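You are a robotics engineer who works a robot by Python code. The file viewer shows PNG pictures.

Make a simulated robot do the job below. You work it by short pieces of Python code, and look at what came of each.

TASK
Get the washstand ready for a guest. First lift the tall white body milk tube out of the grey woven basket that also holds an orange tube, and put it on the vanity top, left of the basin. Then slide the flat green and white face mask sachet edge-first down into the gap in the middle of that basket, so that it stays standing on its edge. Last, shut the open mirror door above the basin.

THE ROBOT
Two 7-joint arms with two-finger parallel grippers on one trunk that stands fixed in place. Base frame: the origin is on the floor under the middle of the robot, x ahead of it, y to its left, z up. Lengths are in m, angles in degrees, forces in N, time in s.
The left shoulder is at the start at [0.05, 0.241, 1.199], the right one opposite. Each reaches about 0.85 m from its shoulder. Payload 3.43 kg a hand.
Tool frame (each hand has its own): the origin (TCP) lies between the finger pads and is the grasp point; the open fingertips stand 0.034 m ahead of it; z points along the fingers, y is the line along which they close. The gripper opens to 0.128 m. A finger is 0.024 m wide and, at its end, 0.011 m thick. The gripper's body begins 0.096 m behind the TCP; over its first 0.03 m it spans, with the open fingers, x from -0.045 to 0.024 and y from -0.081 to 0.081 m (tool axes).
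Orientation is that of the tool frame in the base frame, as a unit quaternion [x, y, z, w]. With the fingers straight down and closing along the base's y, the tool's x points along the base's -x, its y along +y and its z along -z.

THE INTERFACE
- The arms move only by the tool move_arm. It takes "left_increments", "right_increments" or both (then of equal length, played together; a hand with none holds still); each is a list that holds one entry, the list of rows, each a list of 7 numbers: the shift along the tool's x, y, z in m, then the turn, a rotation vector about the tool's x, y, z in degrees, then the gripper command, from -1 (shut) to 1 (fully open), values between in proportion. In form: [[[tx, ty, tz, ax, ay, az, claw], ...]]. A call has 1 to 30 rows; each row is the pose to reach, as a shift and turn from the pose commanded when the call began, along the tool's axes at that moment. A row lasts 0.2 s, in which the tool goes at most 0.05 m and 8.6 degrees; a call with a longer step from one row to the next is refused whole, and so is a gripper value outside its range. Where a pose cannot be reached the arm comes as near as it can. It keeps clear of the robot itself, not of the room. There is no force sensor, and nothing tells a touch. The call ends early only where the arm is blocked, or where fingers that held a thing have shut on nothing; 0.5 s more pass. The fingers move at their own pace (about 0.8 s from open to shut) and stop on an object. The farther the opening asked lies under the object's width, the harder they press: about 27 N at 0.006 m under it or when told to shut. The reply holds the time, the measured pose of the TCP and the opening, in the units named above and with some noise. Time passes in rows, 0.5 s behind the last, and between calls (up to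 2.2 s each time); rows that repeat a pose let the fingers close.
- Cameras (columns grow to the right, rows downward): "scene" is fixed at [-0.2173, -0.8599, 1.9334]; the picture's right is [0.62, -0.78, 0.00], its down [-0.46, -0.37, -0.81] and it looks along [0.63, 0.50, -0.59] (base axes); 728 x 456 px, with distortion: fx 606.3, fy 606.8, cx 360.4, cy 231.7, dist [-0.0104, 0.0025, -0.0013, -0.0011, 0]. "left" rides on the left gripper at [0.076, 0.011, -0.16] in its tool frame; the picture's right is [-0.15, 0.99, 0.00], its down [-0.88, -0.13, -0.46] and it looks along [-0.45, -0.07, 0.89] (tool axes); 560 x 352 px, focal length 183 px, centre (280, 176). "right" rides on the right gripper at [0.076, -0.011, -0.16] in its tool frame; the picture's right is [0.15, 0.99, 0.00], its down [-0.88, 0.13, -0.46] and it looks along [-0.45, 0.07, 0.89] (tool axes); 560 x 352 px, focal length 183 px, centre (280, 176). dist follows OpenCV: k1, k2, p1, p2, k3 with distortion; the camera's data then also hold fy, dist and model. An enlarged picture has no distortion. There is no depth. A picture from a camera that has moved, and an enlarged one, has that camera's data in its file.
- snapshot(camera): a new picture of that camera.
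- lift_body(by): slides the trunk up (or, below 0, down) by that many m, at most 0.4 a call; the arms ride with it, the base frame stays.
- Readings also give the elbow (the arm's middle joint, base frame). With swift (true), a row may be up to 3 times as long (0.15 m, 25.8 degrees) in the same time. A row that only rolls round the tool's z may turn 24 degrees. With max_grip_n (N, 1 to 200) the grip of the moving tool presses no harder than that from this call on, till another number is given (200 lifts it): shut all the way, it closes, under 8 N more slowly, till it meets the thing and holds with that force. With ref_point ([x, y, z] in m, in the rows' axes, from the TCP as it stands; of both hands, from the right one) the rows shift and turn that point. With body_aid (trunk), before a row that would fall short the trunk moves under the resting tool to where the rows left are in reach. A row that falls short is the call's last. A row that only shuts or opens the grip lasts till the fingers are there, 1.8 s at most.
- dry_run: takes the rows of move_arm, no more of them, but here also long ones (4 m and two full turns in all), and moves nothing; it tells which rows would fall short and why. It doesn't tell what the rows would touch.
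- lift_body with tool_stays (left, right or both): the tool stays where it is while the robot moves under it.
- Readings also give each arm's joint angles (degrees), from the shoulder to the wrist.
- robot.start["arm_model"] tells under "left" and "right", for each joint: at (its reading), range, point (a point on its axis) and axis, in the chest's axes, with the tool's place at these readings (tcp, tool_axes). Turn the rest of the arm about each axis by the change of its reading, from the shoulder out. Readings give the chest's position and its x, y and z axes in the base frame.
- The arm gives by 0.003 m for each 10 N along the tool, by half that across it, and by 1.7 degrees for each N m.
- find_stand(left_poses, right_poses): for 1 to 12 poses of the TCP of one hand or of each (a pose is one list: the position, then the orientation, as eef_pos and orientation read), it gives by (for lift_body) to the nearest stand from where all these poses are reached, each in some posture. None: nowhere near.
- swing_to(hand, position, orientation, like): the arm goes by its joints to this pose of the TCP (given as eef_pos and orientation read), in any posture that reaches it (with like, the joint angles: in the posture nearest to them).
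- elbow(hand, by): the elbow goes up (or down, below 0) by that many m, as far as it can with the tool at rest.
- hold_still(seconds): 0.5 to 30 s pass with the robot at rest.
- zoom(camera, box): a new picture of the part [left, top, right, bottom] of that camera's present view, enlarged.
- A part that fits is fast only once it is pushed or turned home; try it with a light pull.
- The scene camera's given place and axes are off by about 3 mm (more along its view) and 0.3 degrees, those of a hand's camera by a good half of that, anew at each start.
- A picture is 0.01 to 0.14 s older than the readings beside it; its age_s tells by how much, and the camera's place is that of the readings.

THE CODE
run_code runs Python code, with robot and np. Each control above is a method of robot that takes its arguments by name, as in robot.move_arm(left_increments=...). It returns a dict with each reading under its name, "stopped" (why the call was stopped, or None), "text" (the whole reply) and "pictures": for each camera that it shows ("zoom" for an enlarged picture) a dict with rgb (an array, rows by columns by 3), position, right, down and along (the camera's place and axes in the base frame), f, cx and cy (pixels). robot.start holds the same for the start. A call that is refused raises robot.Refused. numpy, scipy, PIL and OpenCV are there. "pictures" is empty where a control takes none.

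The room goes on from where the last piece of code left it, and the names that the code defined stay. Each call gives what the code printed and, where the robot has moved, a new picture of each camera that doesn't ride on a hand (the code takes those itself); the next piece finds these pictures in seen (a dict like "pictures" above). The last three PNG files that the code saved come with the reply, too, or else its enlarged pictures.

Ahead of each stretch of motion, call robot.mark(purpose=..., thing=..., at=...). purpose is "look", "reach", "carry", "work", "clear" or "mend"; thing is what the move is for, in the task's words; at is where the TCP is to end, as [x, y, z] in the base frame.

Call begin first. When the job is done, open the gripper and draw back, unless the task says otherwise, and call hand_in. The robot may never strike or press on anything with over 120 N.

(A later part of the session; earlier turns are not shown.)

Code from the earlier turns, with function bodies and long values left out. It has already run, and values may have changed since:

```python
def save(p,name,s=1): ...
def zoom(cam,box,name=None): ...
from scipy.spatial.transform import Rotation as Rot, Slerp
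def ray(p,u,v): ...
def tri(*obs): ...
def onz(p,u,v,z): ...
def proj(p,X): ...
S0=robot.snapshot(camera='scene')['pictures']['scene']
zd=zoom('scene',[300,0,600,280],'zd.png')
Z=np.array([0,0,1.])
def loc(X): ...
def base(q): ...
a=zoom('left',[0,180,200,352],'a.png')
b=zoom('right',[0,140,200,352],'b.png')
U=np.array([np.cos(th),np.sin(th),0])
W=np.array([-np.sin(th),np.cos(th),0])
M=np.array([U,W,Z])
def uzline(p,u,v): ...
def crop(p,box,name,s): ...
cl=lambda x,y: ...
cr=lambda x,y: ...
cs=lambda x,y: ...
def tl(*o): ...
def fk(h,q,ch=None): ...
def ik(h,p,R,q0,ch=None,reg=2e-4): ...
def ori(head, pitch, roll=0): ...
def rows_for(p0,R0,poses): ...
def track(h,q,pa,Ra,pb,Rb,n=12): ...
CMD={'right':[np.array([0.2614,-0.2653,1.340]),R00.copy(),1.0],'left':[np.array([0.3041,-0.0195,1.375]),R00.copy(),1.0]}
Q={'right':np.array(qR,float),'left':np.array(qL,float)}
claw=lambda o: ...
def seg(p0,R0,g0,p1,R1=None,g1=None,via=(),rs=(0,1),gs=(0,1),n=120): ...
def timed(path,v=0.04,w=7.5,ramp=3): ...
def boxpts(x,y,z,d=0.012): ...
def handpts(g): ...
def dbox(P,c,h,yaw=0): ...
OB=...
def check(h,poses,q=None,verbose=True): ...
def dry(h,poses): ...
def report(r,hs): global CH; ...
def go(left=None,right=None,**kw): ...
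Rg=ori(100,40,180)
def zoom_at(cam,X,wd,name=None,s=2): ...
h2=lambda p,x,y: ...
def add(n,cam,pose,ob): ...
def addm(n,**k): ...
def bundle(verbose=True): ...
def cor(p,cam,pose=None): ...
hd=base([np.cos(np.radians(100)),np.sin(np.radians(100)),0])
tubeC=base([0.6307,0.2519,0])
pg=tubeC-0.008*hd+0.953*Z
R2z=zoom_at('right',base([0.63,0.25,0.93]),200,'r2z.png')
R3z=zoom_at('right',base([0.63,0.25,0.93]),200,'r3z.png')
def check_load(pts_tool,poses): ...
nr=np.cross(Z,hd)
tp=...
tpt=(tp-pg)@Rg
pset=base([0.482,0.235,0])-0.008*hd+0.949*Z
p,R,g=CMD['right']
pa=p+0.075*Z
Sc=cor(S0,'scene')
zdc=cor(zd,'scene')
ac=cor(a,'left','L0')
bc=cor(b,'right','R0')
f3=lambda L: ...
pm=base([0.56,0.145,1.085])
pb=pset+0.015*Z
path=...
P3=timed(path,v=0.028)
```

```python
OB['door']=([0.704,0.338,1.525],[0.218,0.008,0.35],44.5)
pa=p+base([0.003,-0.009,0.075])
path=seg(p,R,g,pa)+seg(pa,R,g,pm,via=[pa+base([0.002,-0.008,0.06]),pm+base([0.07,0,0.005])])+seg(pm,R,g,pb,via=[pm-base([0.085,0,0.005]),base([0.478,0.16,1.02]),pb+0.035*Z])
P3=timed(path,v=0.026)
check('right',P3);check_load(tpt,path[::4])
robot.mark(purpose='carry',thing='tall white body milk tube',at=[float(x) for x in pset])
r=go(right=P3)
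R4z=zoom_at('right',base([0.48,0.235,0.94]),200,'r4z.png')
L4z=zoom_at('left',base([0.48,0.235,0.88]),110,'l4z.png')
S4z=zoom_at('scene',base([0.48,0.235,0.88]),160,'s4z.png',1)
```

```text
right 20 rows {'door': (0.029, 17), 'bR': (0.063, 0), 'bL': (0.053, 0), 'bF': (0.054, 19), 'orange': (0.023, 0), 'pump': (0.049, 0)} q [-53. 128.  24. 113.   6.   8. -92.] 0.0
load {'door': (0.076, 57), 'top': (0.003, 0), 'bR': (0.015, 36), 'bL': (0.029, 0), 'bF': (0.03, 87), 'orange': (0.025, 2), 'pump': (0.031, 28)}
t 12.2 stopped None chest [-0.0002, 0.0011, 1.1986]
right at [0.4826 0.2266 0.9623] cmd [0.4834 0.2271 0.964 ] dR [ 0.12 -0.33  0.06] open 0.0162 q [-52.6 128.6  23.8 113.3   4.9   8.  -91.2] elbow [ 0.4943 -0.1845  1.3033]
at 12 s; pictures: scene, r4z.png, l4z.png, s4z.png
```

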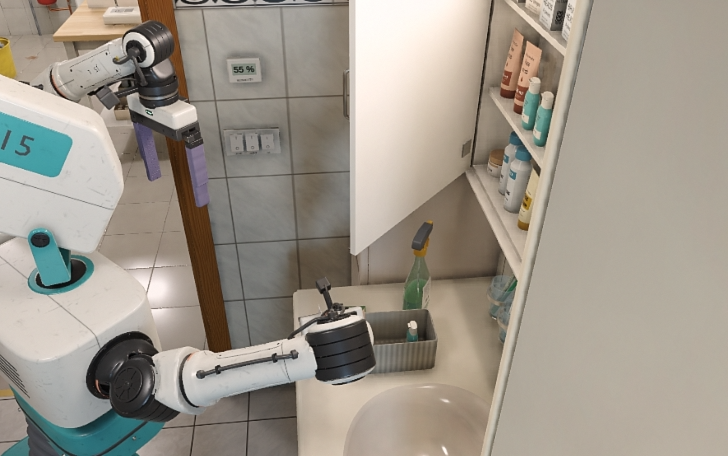

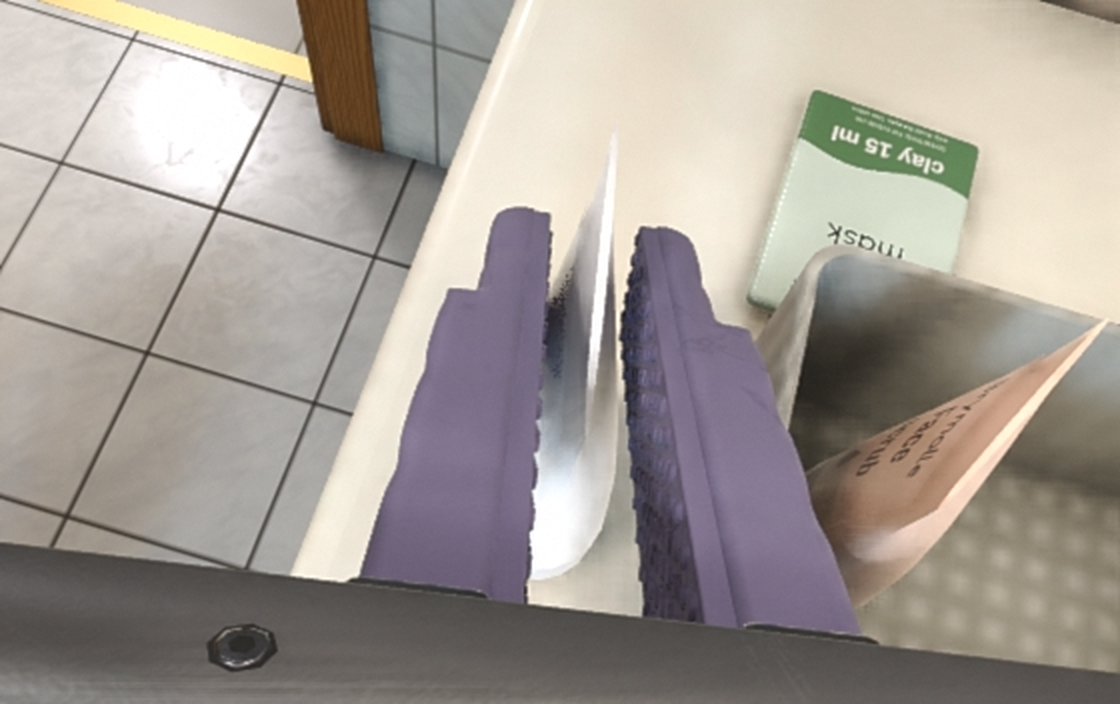

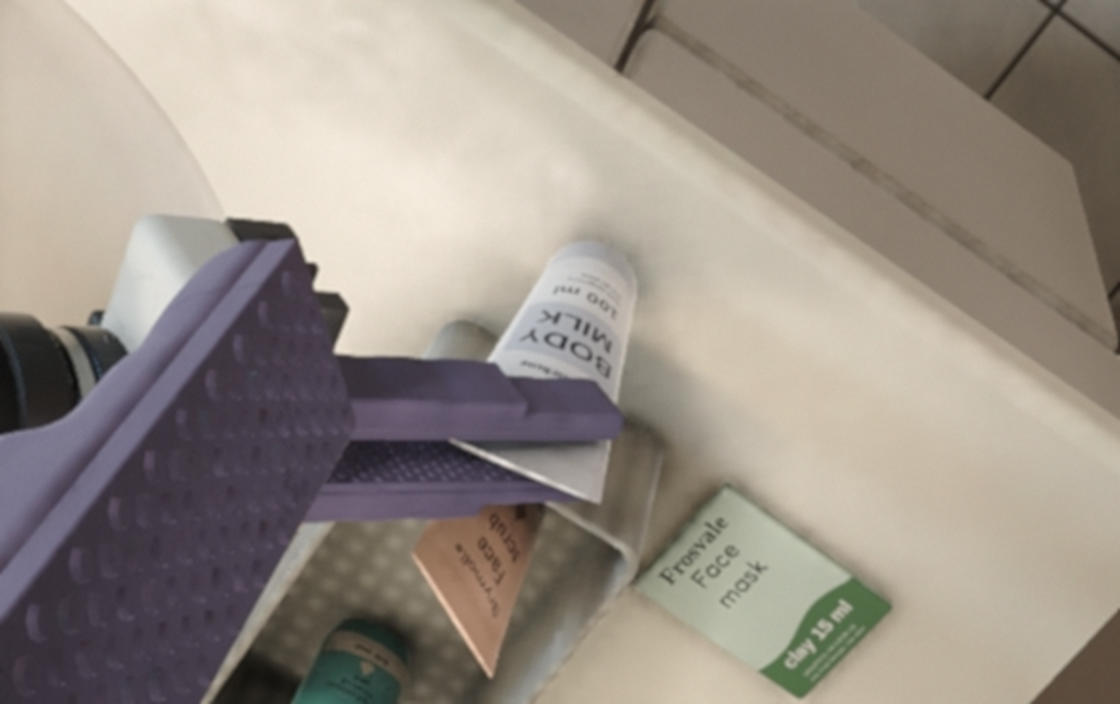

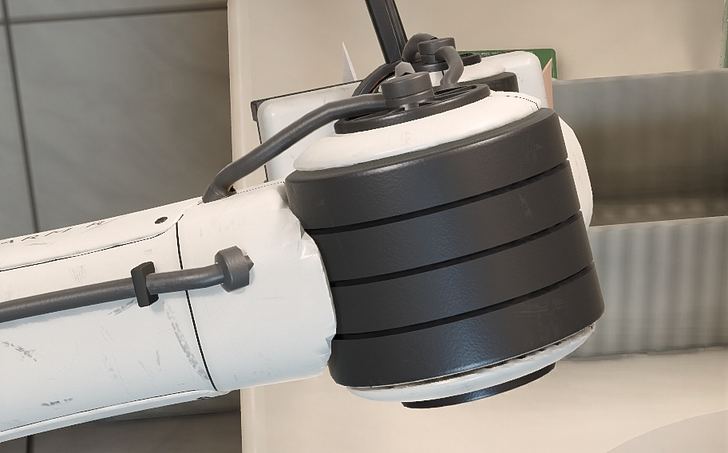

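```python
addm('oL',R4=h2(R4z,1105,320));addm('s1',R4=h2(R4z,814,89));addm('s2',R4=h2(R4z,980,146));addm('g1',R4=h2(R4z,799,138));addm('g2',R4=h2(R4z,970,199))
pset=pset-0.0005*Z
r=go(right=timed(seg(*CMD['right'],pset),v=0.006,ramp=2))
R5z=zoom_at('right',base([0.48,0.235,0.925]),200,'r5z.png')
L5z=zoom_at('left',base([0.48,0.235,0.88]),110,'l5z.png')
for z_ in (R3z,R4z,R5z): print(z_['cx'],z_['cy'],z_['f'])
```

```text
t 13.6 stopped None chest [-0.0002, 0.0012, 1.1986]
right at [0.4841 0.2268 0.9494] cmd [0.4834 0.2271 0.9485] dR [ 0.07 -0.24  0.04] open 0.0162 q [-56.5 127.7  25.9 112.2   4.1   7.3 -92.4] elbow [ 0.4977 -0.1812  1.2916]
285.6 183.0 513.1
288.4 185.8 513.1
294.0 188.6 513.1
at 14 s; pictures: scene, r5z.png, l5z.png
```

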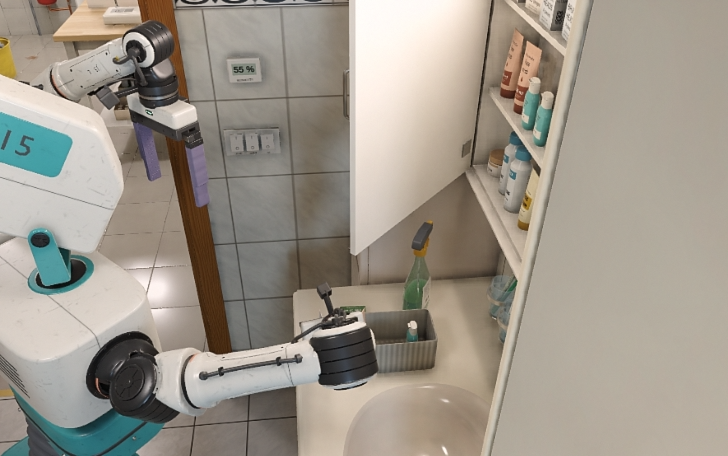

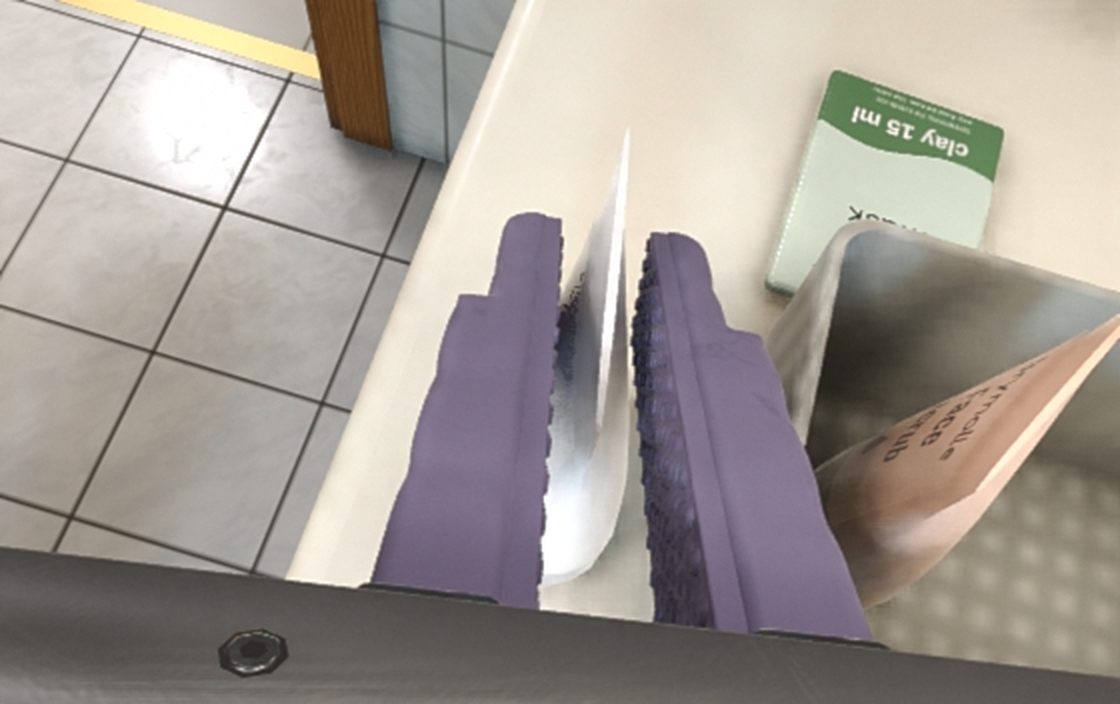

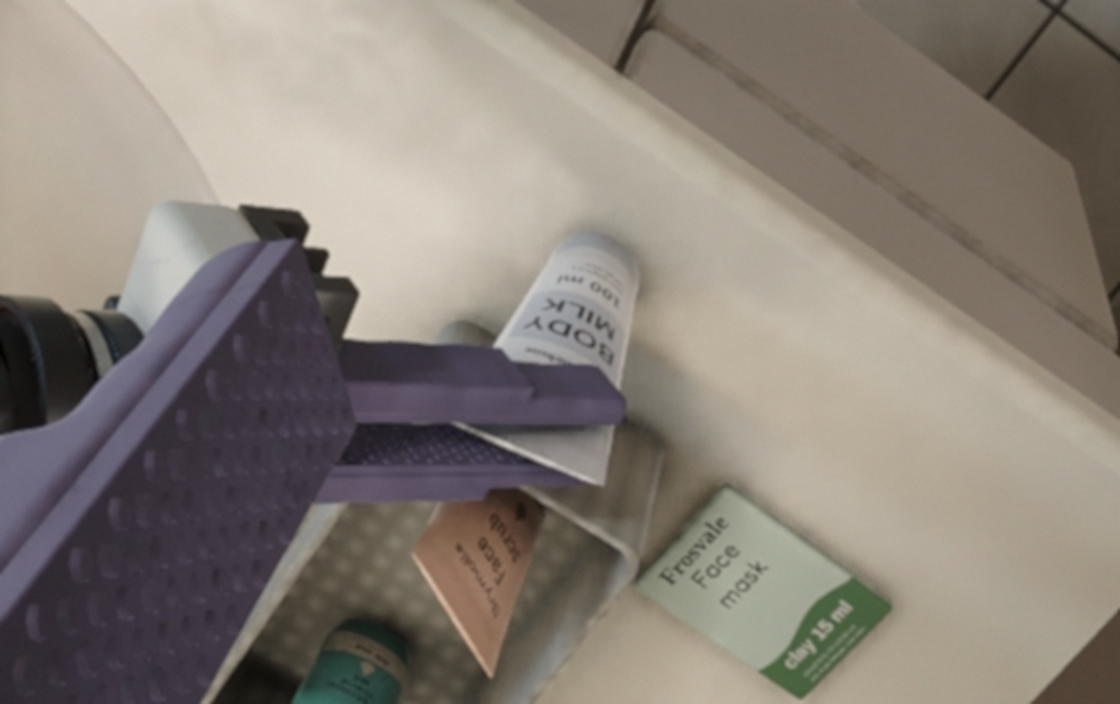

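```python
AL=50;GA=50
Ms=M.T.copy()   # local axes as columns
def Rz(d): return Rot.from_euler('z',d,degrees=True).as_matrix()
Rs0=Rz(-3.6)@Ms; ps0=base([0.569,0.3837,0.8015])
def left_pick(roll):
    R=ori(-3.6,AL,roll);xd=ori(-3.6,AL,0)[:,0]
    corner=ps0+Rs0@np.array([-0.021,0,-0.003])
    return corner-0.012*xd-0.034*R[:,2],R
RsF=np.c_[-W,Z,-U];psF=base([0.645,0.255,0.851])
RrF=ori(90,GA,180);prF=psF+RsF@np.array([0.013,0.032,0])-0.034*RrF[:,2]
def rel(p,R,ps,Rs): return Rs.T@(p-ps),Rs.T@R
def app(rl,ps,Rs): return ps+Rs@rl[0],Rs@rl[1]
relR=rel(prF,RrF,psF,RsF)
for roll in (0,180):
    pl,Rl=left_pick(roll);relL=rel(pl,Rl,ps0,Rs0)
    print('roll',roll,loc(pl))
    q1=track('left',Q['left'],CMD['left'][0],CMD['left'][1],pl,Rl,25)
    for yaw,pos in ((10,[0.52,0.10,1.04]),(20,[0.50,0.12,1.06]),(30,[0.45,0.15,1.06])):
        Rs=Rz(yaw)@RsF;ps=base(pos);ph,Rh=app(relL,ps,Rs);pr_,Rr_=app(relR,ps,Rs)
        track('left',q1,pl,Rl,ph,Rh,25);track('right',Q['right'],CMD['right'][0],CMD['right'][1],pr_,Rr_,15)
        print(robot.dry_run(left_increments=[rows_for(*CMD['left'][:2],[(pl,Rl,.7),(pl+0.1*Z,Rl,.55),(ph,Rh,.55),(ph,Rh,.55)])],right_increments=[rows_for(*CMD['right'][:2],[(pr_-0.07*Rr_[:,2],Rr_,-.5)]*3+[(pr_,Rr_,-.5)])])['text'])
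```

```text
roll 0 [0.5354 0.3858 0.8323]
left [  79.   -3. -113.   47.  -90.   26. -172.] 0.0363 elbow [0.1027 0.3938 1.1305] wrist [0.379  0.3866 1.0122]
left [ 101.    2. -110.   96. -164.   16. -172.] 0.4223 elbow [0.0875 0.4157 1.2529] wrist [0.2984 0.2277 1.1502]
right [  0. 138. -20. 116.   1.  42. -83.] 0.0 elbow [ 0.3693 -0.2727  1.4241] wrist [ 0.5524 -0.0837  1.2788]
left hand would fall short: row 1, 2, 3, 4 (row 1: joint 7 at its end (1 is at the shoulder); short by 0.016 m and 2.0 degrees; the last pose is in reach with the trunk moved by -0.05 m; with body_aid the robot looks for a place from which the rows are in reach)
left [ 102.    5. -107.  108. -164.   35. -172.] 0.383 elbow [0.0752 0.4264 1.2589] wrist [0.2538 0.2037 1.1646]
right [ -4. 137. -11. 111.  -2.  50. -84.] 0.0 elbow [ 0.3832 -0.2633  1.4191] wrist [ 0.5639 -0.0553  1.2988]
left hand would fall short: row 1, 2, 3, 4 (row 1: joint 7 at its end (1 is at the shoulder); short by 0.016 m and 2.0 degrees; another posture of the arm reaches the last pose; with body_aid the robot looks for a place from which the rows are in reach)
left [ 101.    9. -105.  122. -164.   56. -172.] 0.3814 elbow [0.0587 0.4422 1.254 ] wrist [0.1914 0.1869 1.167 ]
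right [ -9. 137.  -1. 112.  -3.  51. -85.] 0.0 elbow [ 0.3962 -0.245   1.4182] wrist [ 0.5433 -0.0115  1.2988]
left hand would fall short: row 1, 2, 3, 4 (row 1: joint 7 at its end (1 is at the shoulder); short by 0.016 m and 2.0 degrees; another posture of the arm reaches the last pose; with body_aid the robot looks for a place from which the rows are in reach)
roll 180 [0.5354 0.3858 0.8323]
left [  88.  -12. -143.   43.  -30.   16.  -21.] 0.0001 elbow [0.1303 0.365  1.1716] wrist [0.384  0.3953 1.0131]
left [  54.    9.  -79.   94. -164.    8.  -52.] 0.0 elbow [0.0243 0.4036 1.0197] wrist [0.2795 0.2458 1.04  ]
right [  0. 138. -20. 116.   1.  42. -83.] 0.0 elbow [ 0.3693 -0.2727  1.4241] wrist [ 0.5524 -0.0837  1.2788]
every row is in reach
left [  21.   -4.  -49.  106. -148.   33. -103.] 0.0 elbow [-0.022   0.2689  0.9162] wrist [0.2378 0.2218 1.06  ]
right [ -4. 137. -11. 111.  -2.  50. -84.] 0.0 elbow [ 0.3832 -0.2633  1.4191] wrist [ 0.5639 -0.0553  1.2988]
every row is in reach
left [  -2.  -13.  -40.  120. -158.   42. -118.] 0.0 elbow [-0.0743  0.1538  0.8984] wrist [0.1741 0.2048 1.06  ]
right [ -9. 137.  -1. 112.  -3.  51. -85.] 0.0 elbow [ 0.3962 -0.245   1.4182] wrist [ 0.5433 -0.0115  1.2988]
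left hand would fall short: row 3, 4 (row 3: joint 5 at its end (1 is at the shoulder); short by 0.114 m and 46.0 degrees; another posture of the arm reaches the last pose; with body_aid the robot looks for a place from which the rows are in reach)
at 14 s; pictures: scene
```

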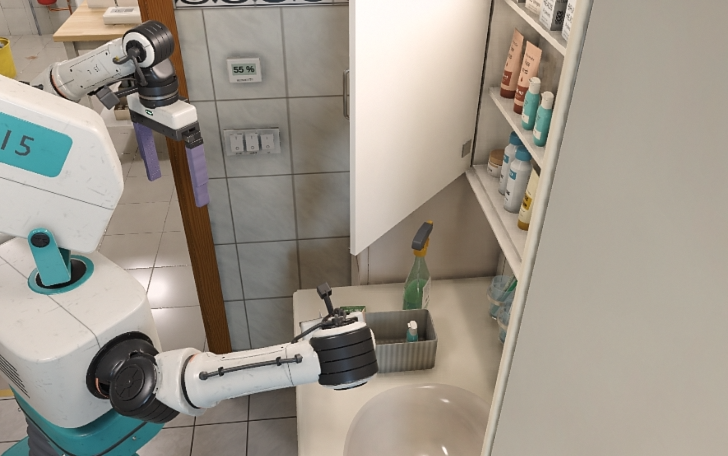

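```python
OB['white']=([0.482,0.235,0.88],[0.018,0.029,0.084],10)
pl,Rl=left_pick(180);relL=rel(pl,Rl,ps0,Rs0)
plpre=pl-0.04*Rl[:,2]+0.012*Z
gL=claw(0.114)
pathL1=seg(*CMD['left'],plpre,Rl,gL,via=[plpre-0.22*Rl[:,2]+0.02*W],rs=(0,0.9))
PL1=timed(pathL1)
def jt(h,poses,q,show=False):
    qs=[q]
    for p,R,g in poses:
        q,e=ik(h,p,R,q);qs.append(q)
        if show: print(loc(p),q.round(0),round(e,4),loc(fk(h,q)[2][3]))
    return np.array(qs)
qs=jt('left',PL1+[(pl,Rl,0)],Q['left'],True);qpick=qs[-1]
check('left',PL1)
def carryL(ph,Rh,p0=None,R0=None,g=-1):
    p0=pl if p0 is None else p0;R0=Rl if R0 is None else R0
    return seg(p0,R0,g,ph,Rh,g,via=[p0+base([-0.02,0.01,0.14]),base([0.46,0.36,loc(ph)[2]+0.05]),ph+base([-0.01,0.08,0.02])],rs=(0.15,1))
for yaw,tilt,pos in ((10,0,[0.50,0.12,1.06]),(0,0,[0.50,0.12,1.06]),(10,15,[0.50,0.12,1.06]),(10,30,[0.48,0.12,1.05]),(20,20,[0.48,0.12,1.05]),(0,20,[0.48,0.12,1.05])):
    Rs=Rz(yaw)@RsF;ps=base(pos);ph,Rh=app(relL,ps,Rs);ax=np.cross(Z,Rh[:,2]);Rs=Rot.from_rotvec(ax*np.radians(tilt)).as_matrix()@Rs
    ph,Rh=app(relL,ps,Rs);pr_,Rr_=app(relR,ps,Rs)
    PP=timed(carryL(ph,Rh));qs=jt('left',PP,qpick)
    print(yaw,tilt,len(PP),qs[-1].round(0),np.abs(np.diff(qs,axis=0)).max(0).round(0),'minj6',np.abs(qs[:,5]).min().round(0))
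    track('right',Q['right'],CMD['right'][0],CMD['right'][1],pr_-0.06*Rr_[:,2],Rr_,15)
```

```text
[0.2326 0.2069 1.3662] [ 150.    2.  -94.   61.  -33.  114. -109.] 0.0 [-0.0156  0.3106  1.4656]
[0.2401 0.2182 1.3485] [ 148.    4.  -96.   65.  -34.  110. -108.] 0.0 [-0.0167  0.3236  1.4606]
[0.2517 0.2348 1.3218] [ 145.    6.  -98.   69.  -35.  105. -105.] 0.0 [-0.0179  0.3416  1.4523]
[0.2656 0.2536 1.2906] [ 142.    9. -101.   73.  -36.  100. -101.] 0.0 [-0.0187  0.3606  1.4415]
[0.2799 0.2716 1.2594] [ 140.   11. -104.   76.  -37.   94.  -97.] 0.0 [-0.0192  0.3778  1.43  ]
[0.2932 0.2873 1.231 ] [ 137.   13. -107.   79.  -38.   88.  -92.] 0.0 [-0.0195  0.392   1.4189]
[0.3057 0.3009 1.2053] [ 135.   14. -109.   80.  -39.   82.  -88.] 0.0 [-0.0196  0.4038  1.4084]
[0.3175 0.313  1.1814] [ 133.   16. -112.   82.  -39.   77.  -83.] 0.0 [-0.0196  0.4137  1.3986]
[0.3289 0.3238 1.1588] [ 131.   17. -114.   83.  -40.   72.  -78.] 0.0 [-0.0192  0.422   1.3893]
[0.3401 0.3336 1.1373] [ 129.   17. -116.   84.  -40.   66.  -74.] 0.0 [-0.0183  0.429   1.3805]
[0.3511 0.3425 1.1166] [ 127.   18. -119.   85.  -41.   61.  -69.] 0.0 [-0.0167  0.4346  1.3723]
[0.3621 0.3507 1.0964] [ 125.   18. -121.   85.  -41.   55.  -63.] 0.0 [-0.014   0.439   1.3645]
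[0.3732 0.3581 1.0766] [ 124.   18. -123.   86.  -41.   49.  -58.] 0.0 [-0.0101  0.4419  1.3573]
[0.3845 0.3649 1.057 ] [ 123.   17. -126.   86.  -41.   44.  -52.] 0.0 [-0.0045  0.4433  1.3506]
[0.3961 0.371  1.0375] [ 121.   16. -128.   86.  -41.   38.  -47.] 0.0 [0.0031 0.443  1.3443]
[0.4081 0.3765 1.0177] [ 120.   14. -131.   86.  -41.   32.  -41.] 0.0 [0.0131 0.4405 1.3382]
[0.4208 0.3814 0.9975] [ 118.   12. -135.   85.  -40.   26.  -34.] 0.0001 [0.0261 0.4356 1.3318]
[0.4346 0.3855 0.9764] [ 117.    8. -138.   83.  -38.   20.  -28.] 0.0001 [0.0422 0.4279 1.3243]
[0.4501 0.3887 0.9535] [ 115.    4. -142.   81.  -36.   14.  -22.] 0.0001 [0.0617 0.4168 1.3138]
[0.4688 0.3907 0.9273] [ 112.   -1. -145.   76.  -32.   10.  -16.] 0.0001 [0.0847 0.4021 1.297 ]
[0.4888 0.3904 0.9008] [ 107.   -5. -147.   69.  -32.    8.  -12.] 0.0001 [0.1035 0.3914 1.2704]
[0.5027 0.3887 0.8834] [ 102.   -7. -146.   63.  -32.   10.  -13.] 0.0 [0.1127 0.387  1.2468]
[0.5097 0.3874 0.8749] [ 100.   -8. -146.   60.  -32.   11.  -14.] 0.0 [0.1169 0.3839 1.2344]
[0.5354 0.3858 0.8323] [  88.  -12. -142.   43.  -33.   17.  -20.] 0.0002 [0.1295 0.3661 1.1706]
left 23 rows {'top': (0.044, 22), 'bL': (0.01, 22), 'bF': (0.012, 22), 'orange': (0.056, 22), 'panel': (0.06, 22), 'white': (0.047, 22)} q [ 100.   -8. -146.   60.  -32.   11.  -14.] 0.0
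10 0 20 [ 116.  -14. -147.  100.  -50.  -61.  -92.] [ 8.  2.  2.  9. 32.  7. 36.] minj6 4.0
right [ 10. 144. -22. 114.   2.  52. -79.] 0.0 elbow [ 0.3233 -0.2864  1.4432] wrist [ 0.5391 -0.1017  1.3448]
0 0 21 [ 112.  -10. -147.   91.  -72.  -57.  -78.] [7. 2. 1. 9. 4. 7. 9.] minj6 3.0
right [ 16. 147. -24. 122.   1.  44. -69.] 0.0 elbow [ 0.293  -0.2964  1.4494] wrist [ 0.5001 -0.1051  1.3448]
10 15 20 [ 132.  -18. -147.  103.  -49.  -45.  -79.] [7. 3. 1. 9. 2. 5. 7.] minj6 2.0
right [  7. 131. -25. 105.   4.  62. -80.] 0.0 elbow [ 0.3726 -0.3087  1.395 ] wrist [ 0.5987 -0.1361  1.2976]
10 30 20 [ 140.  -15. -141.  103.  -61.  -25.  -64.] [7. 3. 1. 8. 3. 3. 4.] minj6 1.0
right [  5. 120. -29. 100.   8.  68. -83.] 0.0 elbow [ 0.4031 -0.3244  1.3462] wrist [ 0.6257 -0.1632  1.2243]
20 20 19 [ 142.  -23. -143.  112.  -26.  -45.  -86.] [ 7.  4.  1.  9. 27.  5. 32.] minj6 2.0
right [ -4. 122. -15.  95.   0.  72. -83.] 0.0 elbow [ 0.4154 -0.2997  1.3584] wrist [ 0.6404 -0.1219  1.2681]
0 20 21 [ 124.   -5. -140.   98.  -80.  -31.  -67.] [7. 3. 1. 8. 4. 4. 4.] minj6 1.0
right [ 17. 134. -38. 118.  11.  51. -81.] 0.0 elbow [ 0.3375 -0.331   1.4006] wrist [ 0.548  -0.1621  1.2681]
at 14 s; pictures: none, as the robot has not moved
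```

```python
def handover(yaw,tilt,pos):
    Rs=Rz(yaw)@RsF;ps=base(pos);ph,Rh=app(relL,ps,Rs);ax=np.cross(Z,Rh[:,2]);ax/=np.linalg.norm(ax);Rs=Rot.from_rotvec(ax*np.radians(tilt)).as_matrix()@Rs
    return ps,Rs
psH,RsH=handover(10,15,[0.49,0.13,1.05])
ph,Rh=app(relL,psH,RsH);prH,RrH=app(relR,psH,RsH);prW=prH-0.065*RrH[:,2]
print(loc(ph),loc(prH),loc(prW))
p,R,g=CMD['right'];gR=claw(0.032)
PR=[(p,R,claw(0.021)),(p,R,gR)]+timed(seg(p,R,gR,prW,RrH,via=[p-0.09*R[:,2]],rs=(0.3,1)),v=0.03)
check('right',PR);print(dry('right',PR))
PP=timed(carryL(ph,Rh,g=claw(0.098)))
check('left',PP,qpick)
from scipy.spatial import cKDTree
def hh(pl_,pr__):
    A_=handpts(pl_[2])@pl_[1].T+pl_[0];B_=handpts(pr__[2])@pr__[1].T+pr__[0]
    return round(float(cKDTree(A_).query(B_)[0].min()),4)
print([hh(x,PR[-1]) for x in PP],hh(PP[-1],(prH,RrH,gR)),min(hh(x,PR[-1]) for x in PL1))
spt=(boxpts((-.0343,.0343),(-.049,.049),(-.004,.004),0.008)-relL[0])@relL[1]
check_load(spt,PP)
LL=[PL1[7],PL1[15],PL1[-1],(pl,Rl,gL)]+PP[2::3]+[PP[-1]]*2
print(robot.dry_run(left_increments=[rows_for(*CMD['left'][:2],LL)],right_increments=[rows_for(*CMD['right'][:2],[PR[-1]]*(len(LL)-1)+[(prH,RrH,gR)])])['text'])
```

```text
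[0.4552 0.157  1.0617] [0.5084 0.0885 1.1003] [0.526  0.0414 1.1414]
right 14 rows {'door': (0.043, 4), 'bR': (0.052, 1), 'bL': (0.062, 1), 'bF': (0.032, 1), 'orange': (0.038, 1), 'white': (-0.008, 0)} q [  6. 131. -25. 107.   5.  59. -81.] 0.0
every row is in reach
left 20 rows {'door': (0.069, 15), 'top': (0.012, 0), 'bL': (0.013, 0), 'bF': (0.014, 0), 'orange': (0.047, 0), 'panel': (0.063, 1), 'white': (0.035, 7)} q [ 129.  -15. -147.  104.  -51.  -46.  -82.] 0.0
[0.2887, 0.2797, 0.2671, 0.2558, 0.2465, 0.2389, 0.2309, 0.223, 0.218, 0.2155, 0.2152, 0.2094, 0.1997, 0.1839, 0.161, 0.1368, 0.1103, 0.085, 0.0664, 0.0566] 0.0118 0.2335
load {'door': (0.069, 14), 'top': (0.011, 0), 'bL': (0.021, 3), 'bF': (0.027, 3), 'orange': (0.039, 4), 'panel': (0.08, 1), 'white': (0.039, 8)}
every row is in reach
at 14 s; pictures: scene
```

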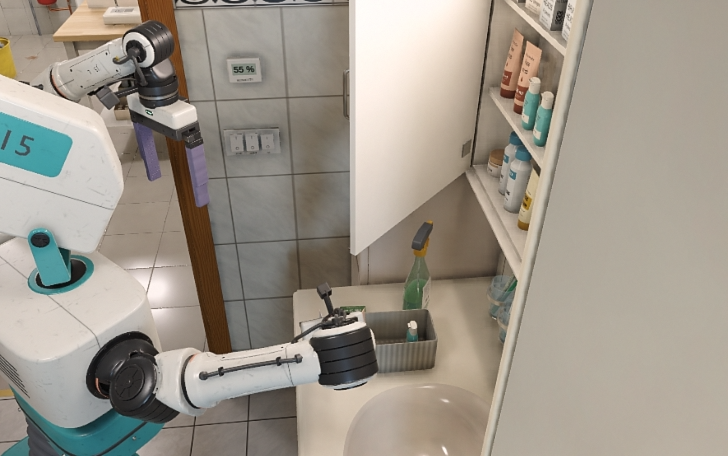

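```python
robot.mark(purpose='clear',thing='tall white body milk tube',at=[float(x) for x in prW])
r=go(right=PR)
R6=robot.snapshot(camera='right')['pictures']['right'];save(R6,'r6.png',2)
R6z=zoom_at('right',base([0.57,0.3,0.87]),180,'r6z.png')
L6z=zoom_at('left',base([0.56,0.27,0.87]),130,'l6z.png')
```

```text
t 17.5 stopped None chest [-0.0003, 0.0011, 1.1988]
right at [0.5259 0.0409 1.1406] cmd [0.526  0.0414 1.1414] dR [-0.3  -0.13  0.13] open 0.0319 q [  7.2 130.9 -24.8 107.3   3.8  58.9 -80.2] elbow [ 0.3714 -0.3082  1.3964]
at 17 s; pictures: scene, r6.png, r6z.png, l6z.png
```

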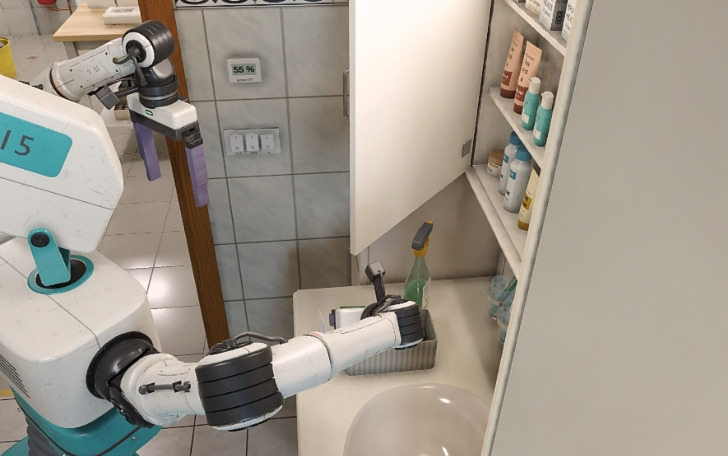

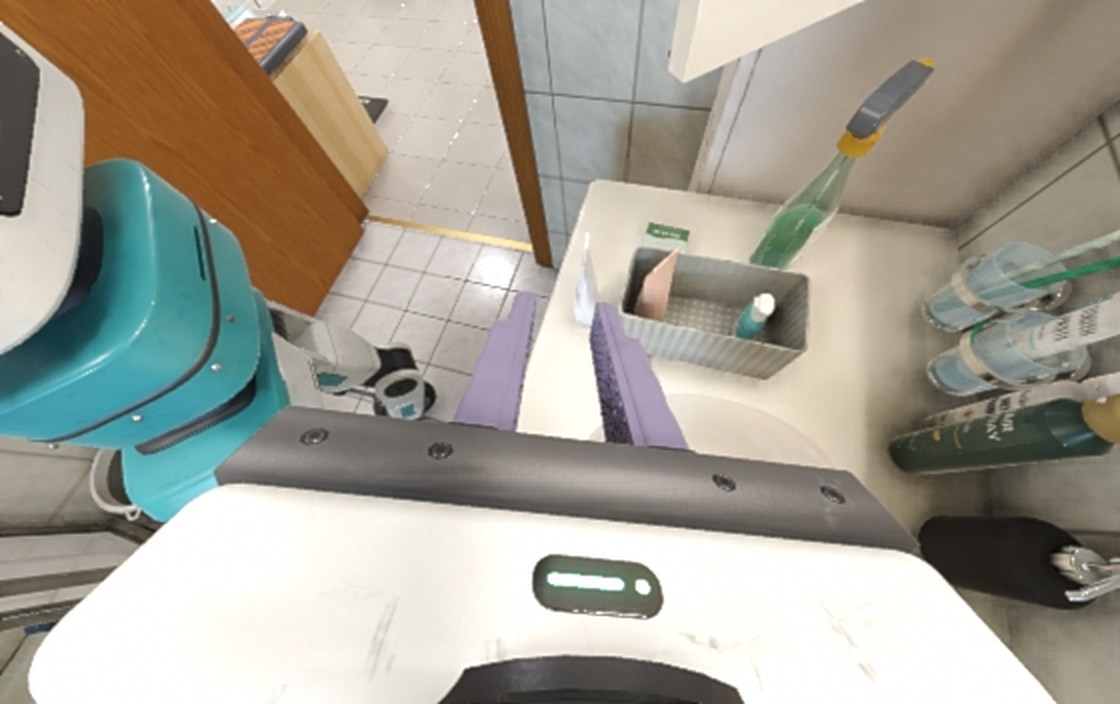

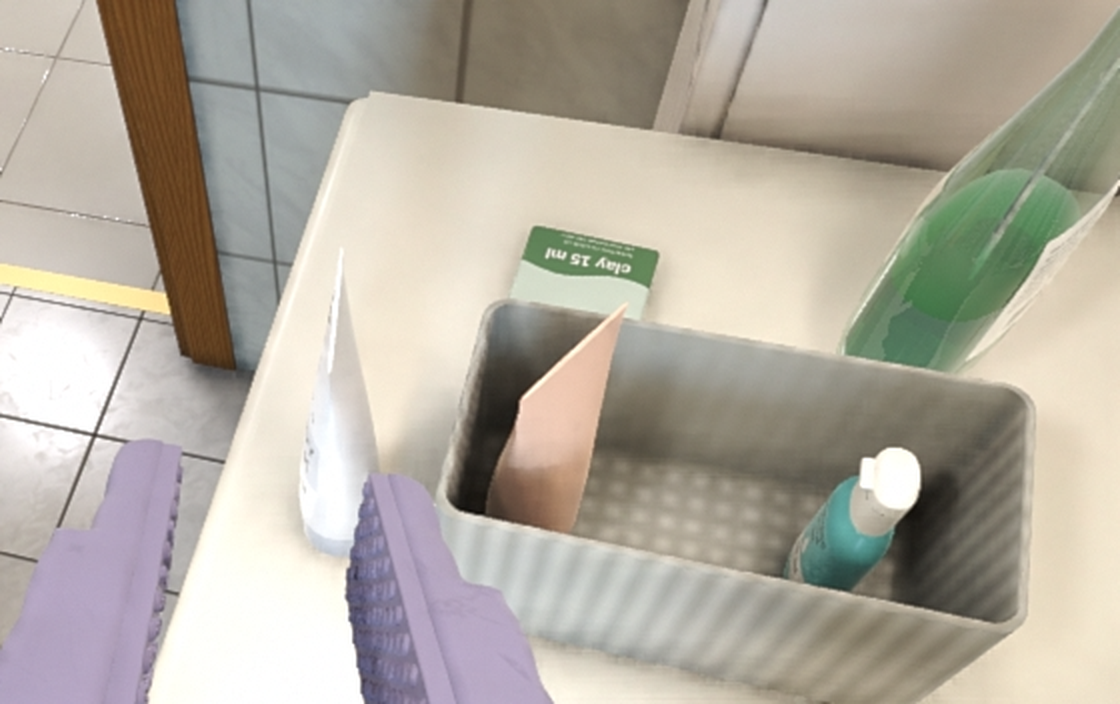

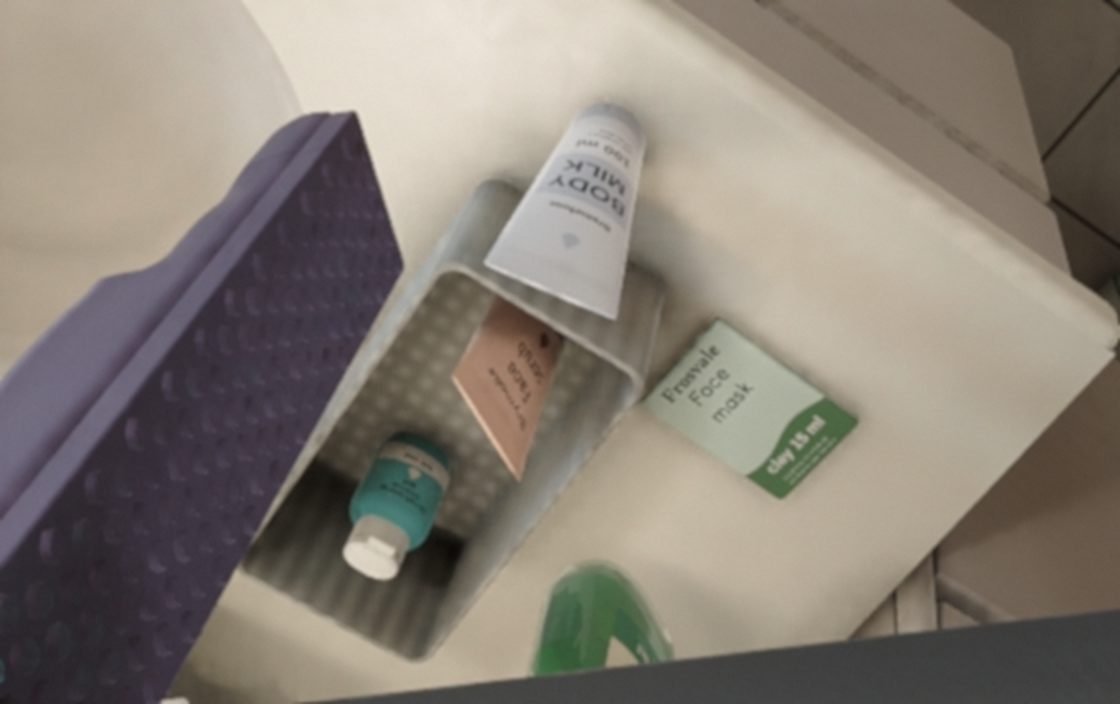

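```python
addm('oL',R6=h2(R6z,627,303));addm('oR',R6=h2(R6z,520,400));addm('s1',R6=h2(R6z,533,225));addm('s2',R6=h2(R6z,661,251));addm('g1',R6=h2(R6z,521,260));addm('g2',R6=h2(R6z,651,287));addm('vc',R6=h2(R6z,371,92))
addm('door',S=(zd,211,412),R6=h2(R6,684,83))
addm('wL2',L0=h2(L6z,616,319),R6=h2(R6z,342,248))
BC,BP,BX=bundle()
robot.mark(purpose='reach',thing='flat green and white face mask sachet',at=[float(x) for x in pl])
print(dry('left',PL1))
r=go(left=PL1)
L7=robot.snapshot(camera='left')['pictures']['left'];save(L7,'l7.png',2)
L7z=zoom_at('left',base([0.56,0.37,0.82]),190,'l7z.png')
R7z=zoom_at('right',base([0.53,0.37,0.85]),100,'r7z.png')
```

```text
chi2 35.49440855002577 dof 80
[[ 0.0001  0.0014 -0.0005 -0.0032  0.0024 -0.0021]
 [ 0.      0.0007  0.0001 -0.0021  0.0003  0.0001]
 [-0.0007 -0.0011 -0.0002 -0.0019 -0.0026  0.0004]]
{'L0': array([ 0.    ,  0.0002,  0.    , -0.0012,  0.0002,  0.0001]), 'R0': array([-0.0001, -0.0001, -0.0002, -0.0005,  0.    ,  0.0005]), 'R1': array([ 0.    , -0.0001, -0.0001,  0.0004, -0.0004, -0.0002]), 'R2': array([-0.0003,  0.0001,  0.0004, -0.0015,  0.    ,  0.0002]), 'R4': array([ 0.0001,  0.0005, -0.    , -0.0012, -0.0003,  0.0003]), 'R6': array([ 0.    , -0.0007, -0.0002,  0.0017, -0.0007, -0.0006])}
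wL [0.626  0.2799 0.9659] [0.0012 0.0009 0.0015]
wR [0.636  0.2238 0.9661] [0.0011 0.0007 0.0015]
oL [0.5856 0.278  0.9412] [0.001  0.0008 0.0014]
oR [0.5556 0.2254 0.9424] [0.0009 0.0008 0.0014]
s1 [0.5384 0.435  0.8042] [0.0015 0.0012 0.0021]
s2 [0.607  0.4314 0.804 ] [0.0016 0.0011 0.0021]
s3 [0.5313 0.3371 0.8056] [0.0018 0.001  0.003 ]
g1 [0.5369 0.411  0.8037] [0.0014 0.0011 0.002 ]
g2 [0.6055 0.4058 0.8031] [0.0015 0.0011 0.0021]
vc [0.426  0.5235 0.7958] [0.0018 0.0016 0.0026]
door [0.555  0.1865 1.1756] [0.0058 0.0054 0.0056]
wL2 [0.4783 0.264  0.9616] [0.0011 0.001  0.0017]
every row is in reach
t 22.4 stopped None chest [-0.0003, 0.0012, 1.1989]
left at [0.5095 0.387  0.8757] cmd [0.5097 0.3874 0.8749] dR [-0.09 -0.01 -0.25] open 0.1152 q [  99.7   -7.2 -145.1   60.4  -34.3   11.1  -12.2] elbow [0.1153 0.3853 1.2353]
at 22 s; pictures: scene, l7.png, l7z.png, r7z.png
```

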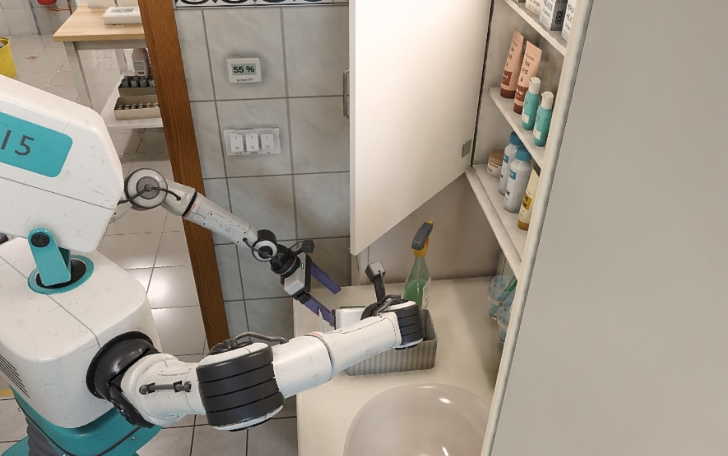

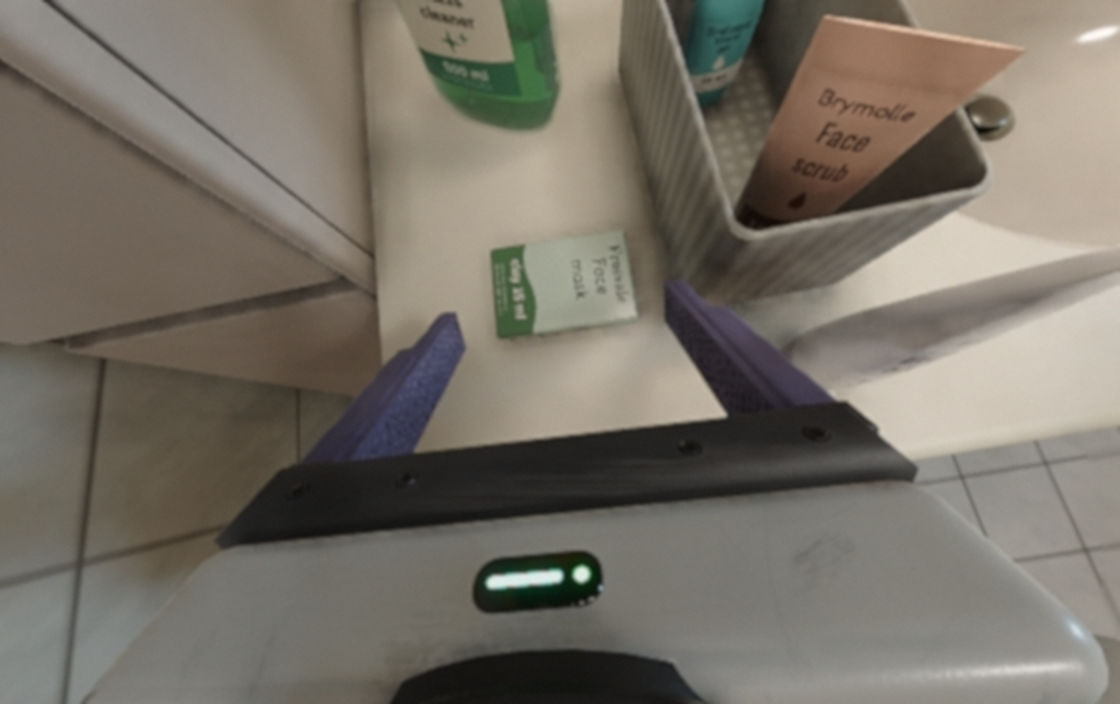

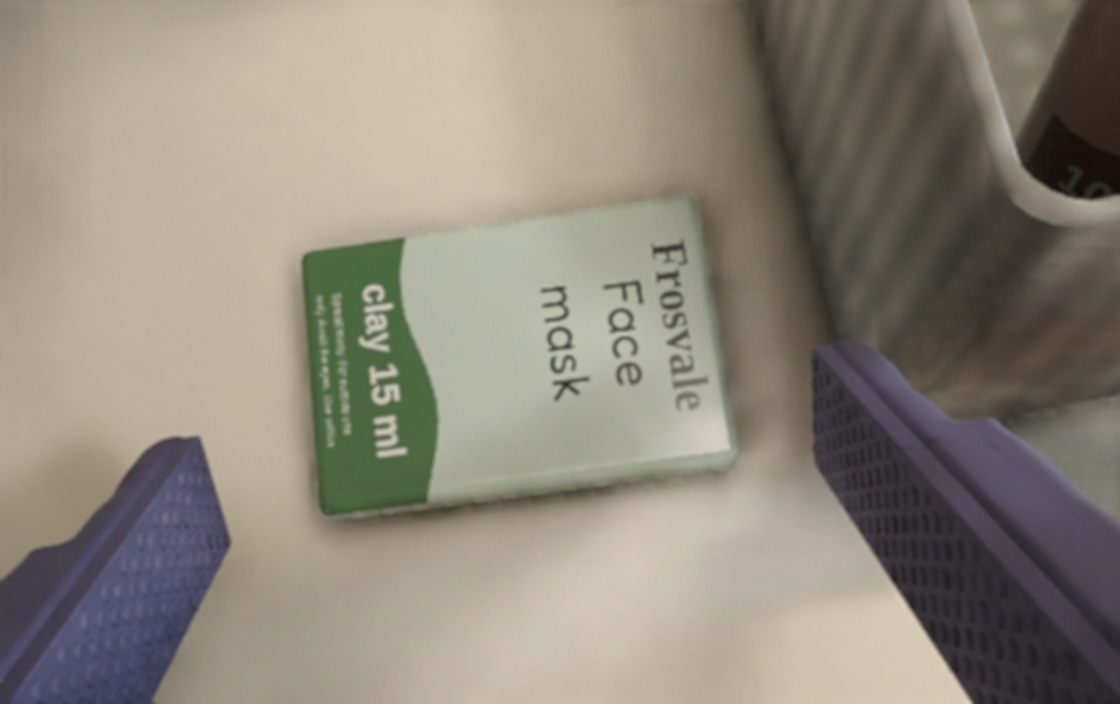

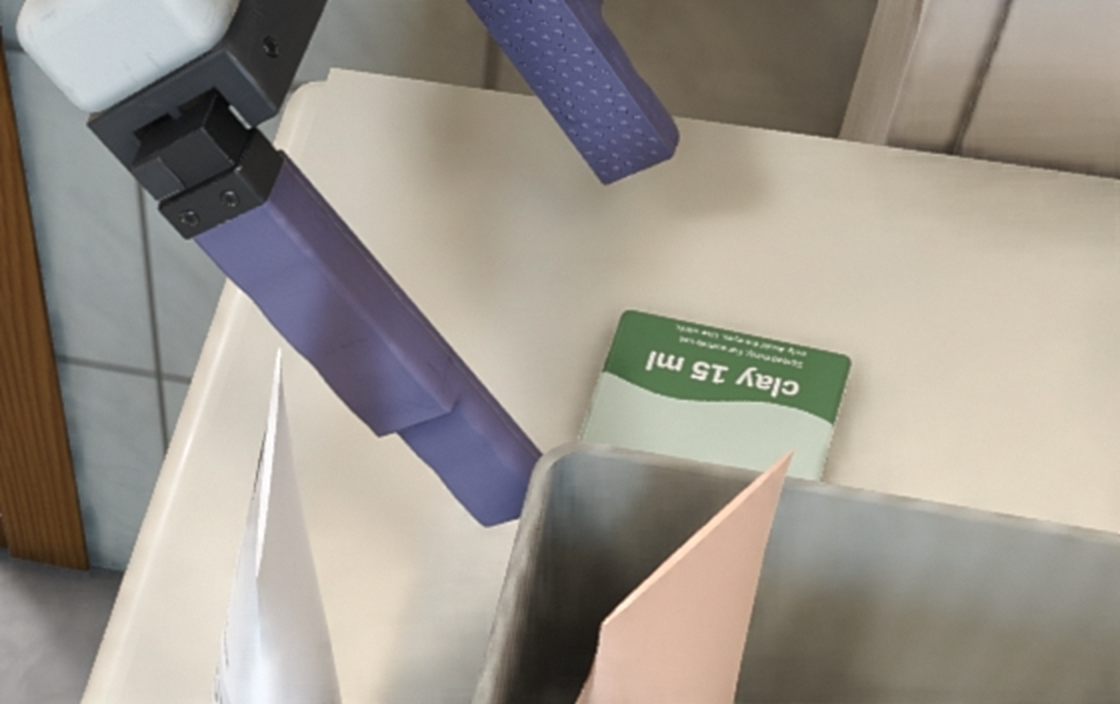

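```python
addm('s1',L7=h2(L7z,321,516));addm('s2',L7=h2(L7z,302,253));addm('g1',L7=h2(L7z,428,501));addm('g2',L7=h2(L7z,405,238))
addm('oL',L7=h2(L7,826,15));addm('oR',L7=h2(L7,1025,50))
addm('fLlow',L7=h2(L7z,231,542),R6=h2(R7z,605,185));addm('fLup',L7=h2(L7z,199,436),R6=h2(R7z,675,155))
BC,BP,BX=bundle()
L7c=cor(L7z,'left','L7')
p,R,g=CMD['left']
for n in ('fLlow','fLup'): print(n,R.T@(BX[n]-p))
zs_=np.mean([BX[n][2] for n in ('s1','s2','g1','g2')])
cs_=[loc(onz(*h2(L7c,*q),zs_)) for q in [(321,516),(302,253),(696,195),(738,461)]];print(cs_,np.mean(cs_,0))
for q in [(750,0),(800,200),(835,330),(1010,420),(1120,392)]: print('basket foot',loc(onz(*h2(L7c,*q),0.797)))
for q in [(945,0),(985,130),(1012,200),(1060,226)]: print('basket rim',loc(onz(*h2(L7c,*q),0.896)))
L7y=zoom_at('left',base([0.545,0.385,0.80]),93,'l7y.png')
crop(R5z,(365,20,525,160),'c.png',6);
```

```text
chi2 43.28690443545826 dof 94
[[ 0.0001  0.0014 -0.0002 -0.0033  0.0023 -0.0022]
 [-0.001   0.0005  0.0001 -0.002  -0.0003  0.0001]
 [-0.001  -0.0006 -0.0007 -0.0017 -0.0031  0.0002]]
{'L0': array([ 0.0001,  0.0002,  0.0001, -0.0012,  0.0003,  0.    ]), 'L7': array([-0.0004, -0.0001, -0.0001,  0.0001, -0.0004, -0.    ]), 'R0': array([-0.0001, -0.0003, -0.0001,  0.0001,  0.0001,  0.0005]), 'R1': array([-0.0001, -0.0001, -0.0001,  0.0003, -0.0006, -0.0003]), 'R2': array([-0.0005,  0.0002,  0.0003, -0.0014, -0.0004,  0.0001]), 'R4': array([ 0.0004,  0.0007, -0.0001, -0.0013, -0.0001,  0.0004]), 'R6': array([ 0.    , -0.0006, -0.0002,  0.0014, -0.0008, -0.0006])}
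wL [0.6256 0.2785 0.9669] [0.0009 0.0007 0.0012]
wR [0.6356 0.2226 0.9672] [0.0008 0.0006 0.0012]
oL [0.5853 0.2766 0.9424] [0.0007 0.0006 0.001 ]
oR [0.5553 0.2244 0.9431] [0.0007 0.0006 0.001 ]
s1 [0.5383 0.4339 0.805 ] [0.001  0.0007 0.0015]
s2 [0.6065 0.4295 0.8055] [0.0011 0.0007 0.0014]
s3 [0.5311 0.3355 0.8071] [0.0016 0.0007 0.0027]
g1 [0.5366 0.4087 0.8058] [0.0009 0.0007 0.0014]
g2 [0.605  0.4036 0.8051] [0.001  0.0007 0.0014]
vc [0.4259 0.5214 0.7975] [0.0014 0.0011 0.002 ]
door [0.5548 0.1863 1.1756] [0.0058 0.0053 0.0055]
wL2 [0.4782 0.2626 0.9627] [0.0009 0.0008 0.0014]
fLlow [0.5257 0.4454 0.8401] [0.0011 0.0008 0.0018]
fLup [0.5435 0.4445 0.855 ] [0.0012 0.0008 0.0016]
fLlow [-0.013  -0.0588  0.0346]
fLup [ 0.0102 -0.0591  0.0346]
[array([0.5382, 0.4341, 0.8054]), array([0.6066, 0.4296, 0.8054]), array([0.6001, 0.3313, 0.8054]), array([0.5318, 0.3362, 0.8054])] [0.5692 0.3828 0.8054]
basket foot [0.657 0.304 0.797]
basket foot [0.5976 0.3049 0.797 ]
basket foot [0.5619 0.3048 0.797 ]
basket foot [0.5313 0.271  0.797 ]
basket foot [0.5329 0.2449 0.797 ]
basket rim [0.573  0.3053 0.896 ]
basket rim [0.5496 0.3054 0.896 ]
basket rim [0.5376 0.3047 0.896 ]
basket rim [0.532  0.2992 0.896 ]
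at 22 s; pictures: l7y.png, c.png
```

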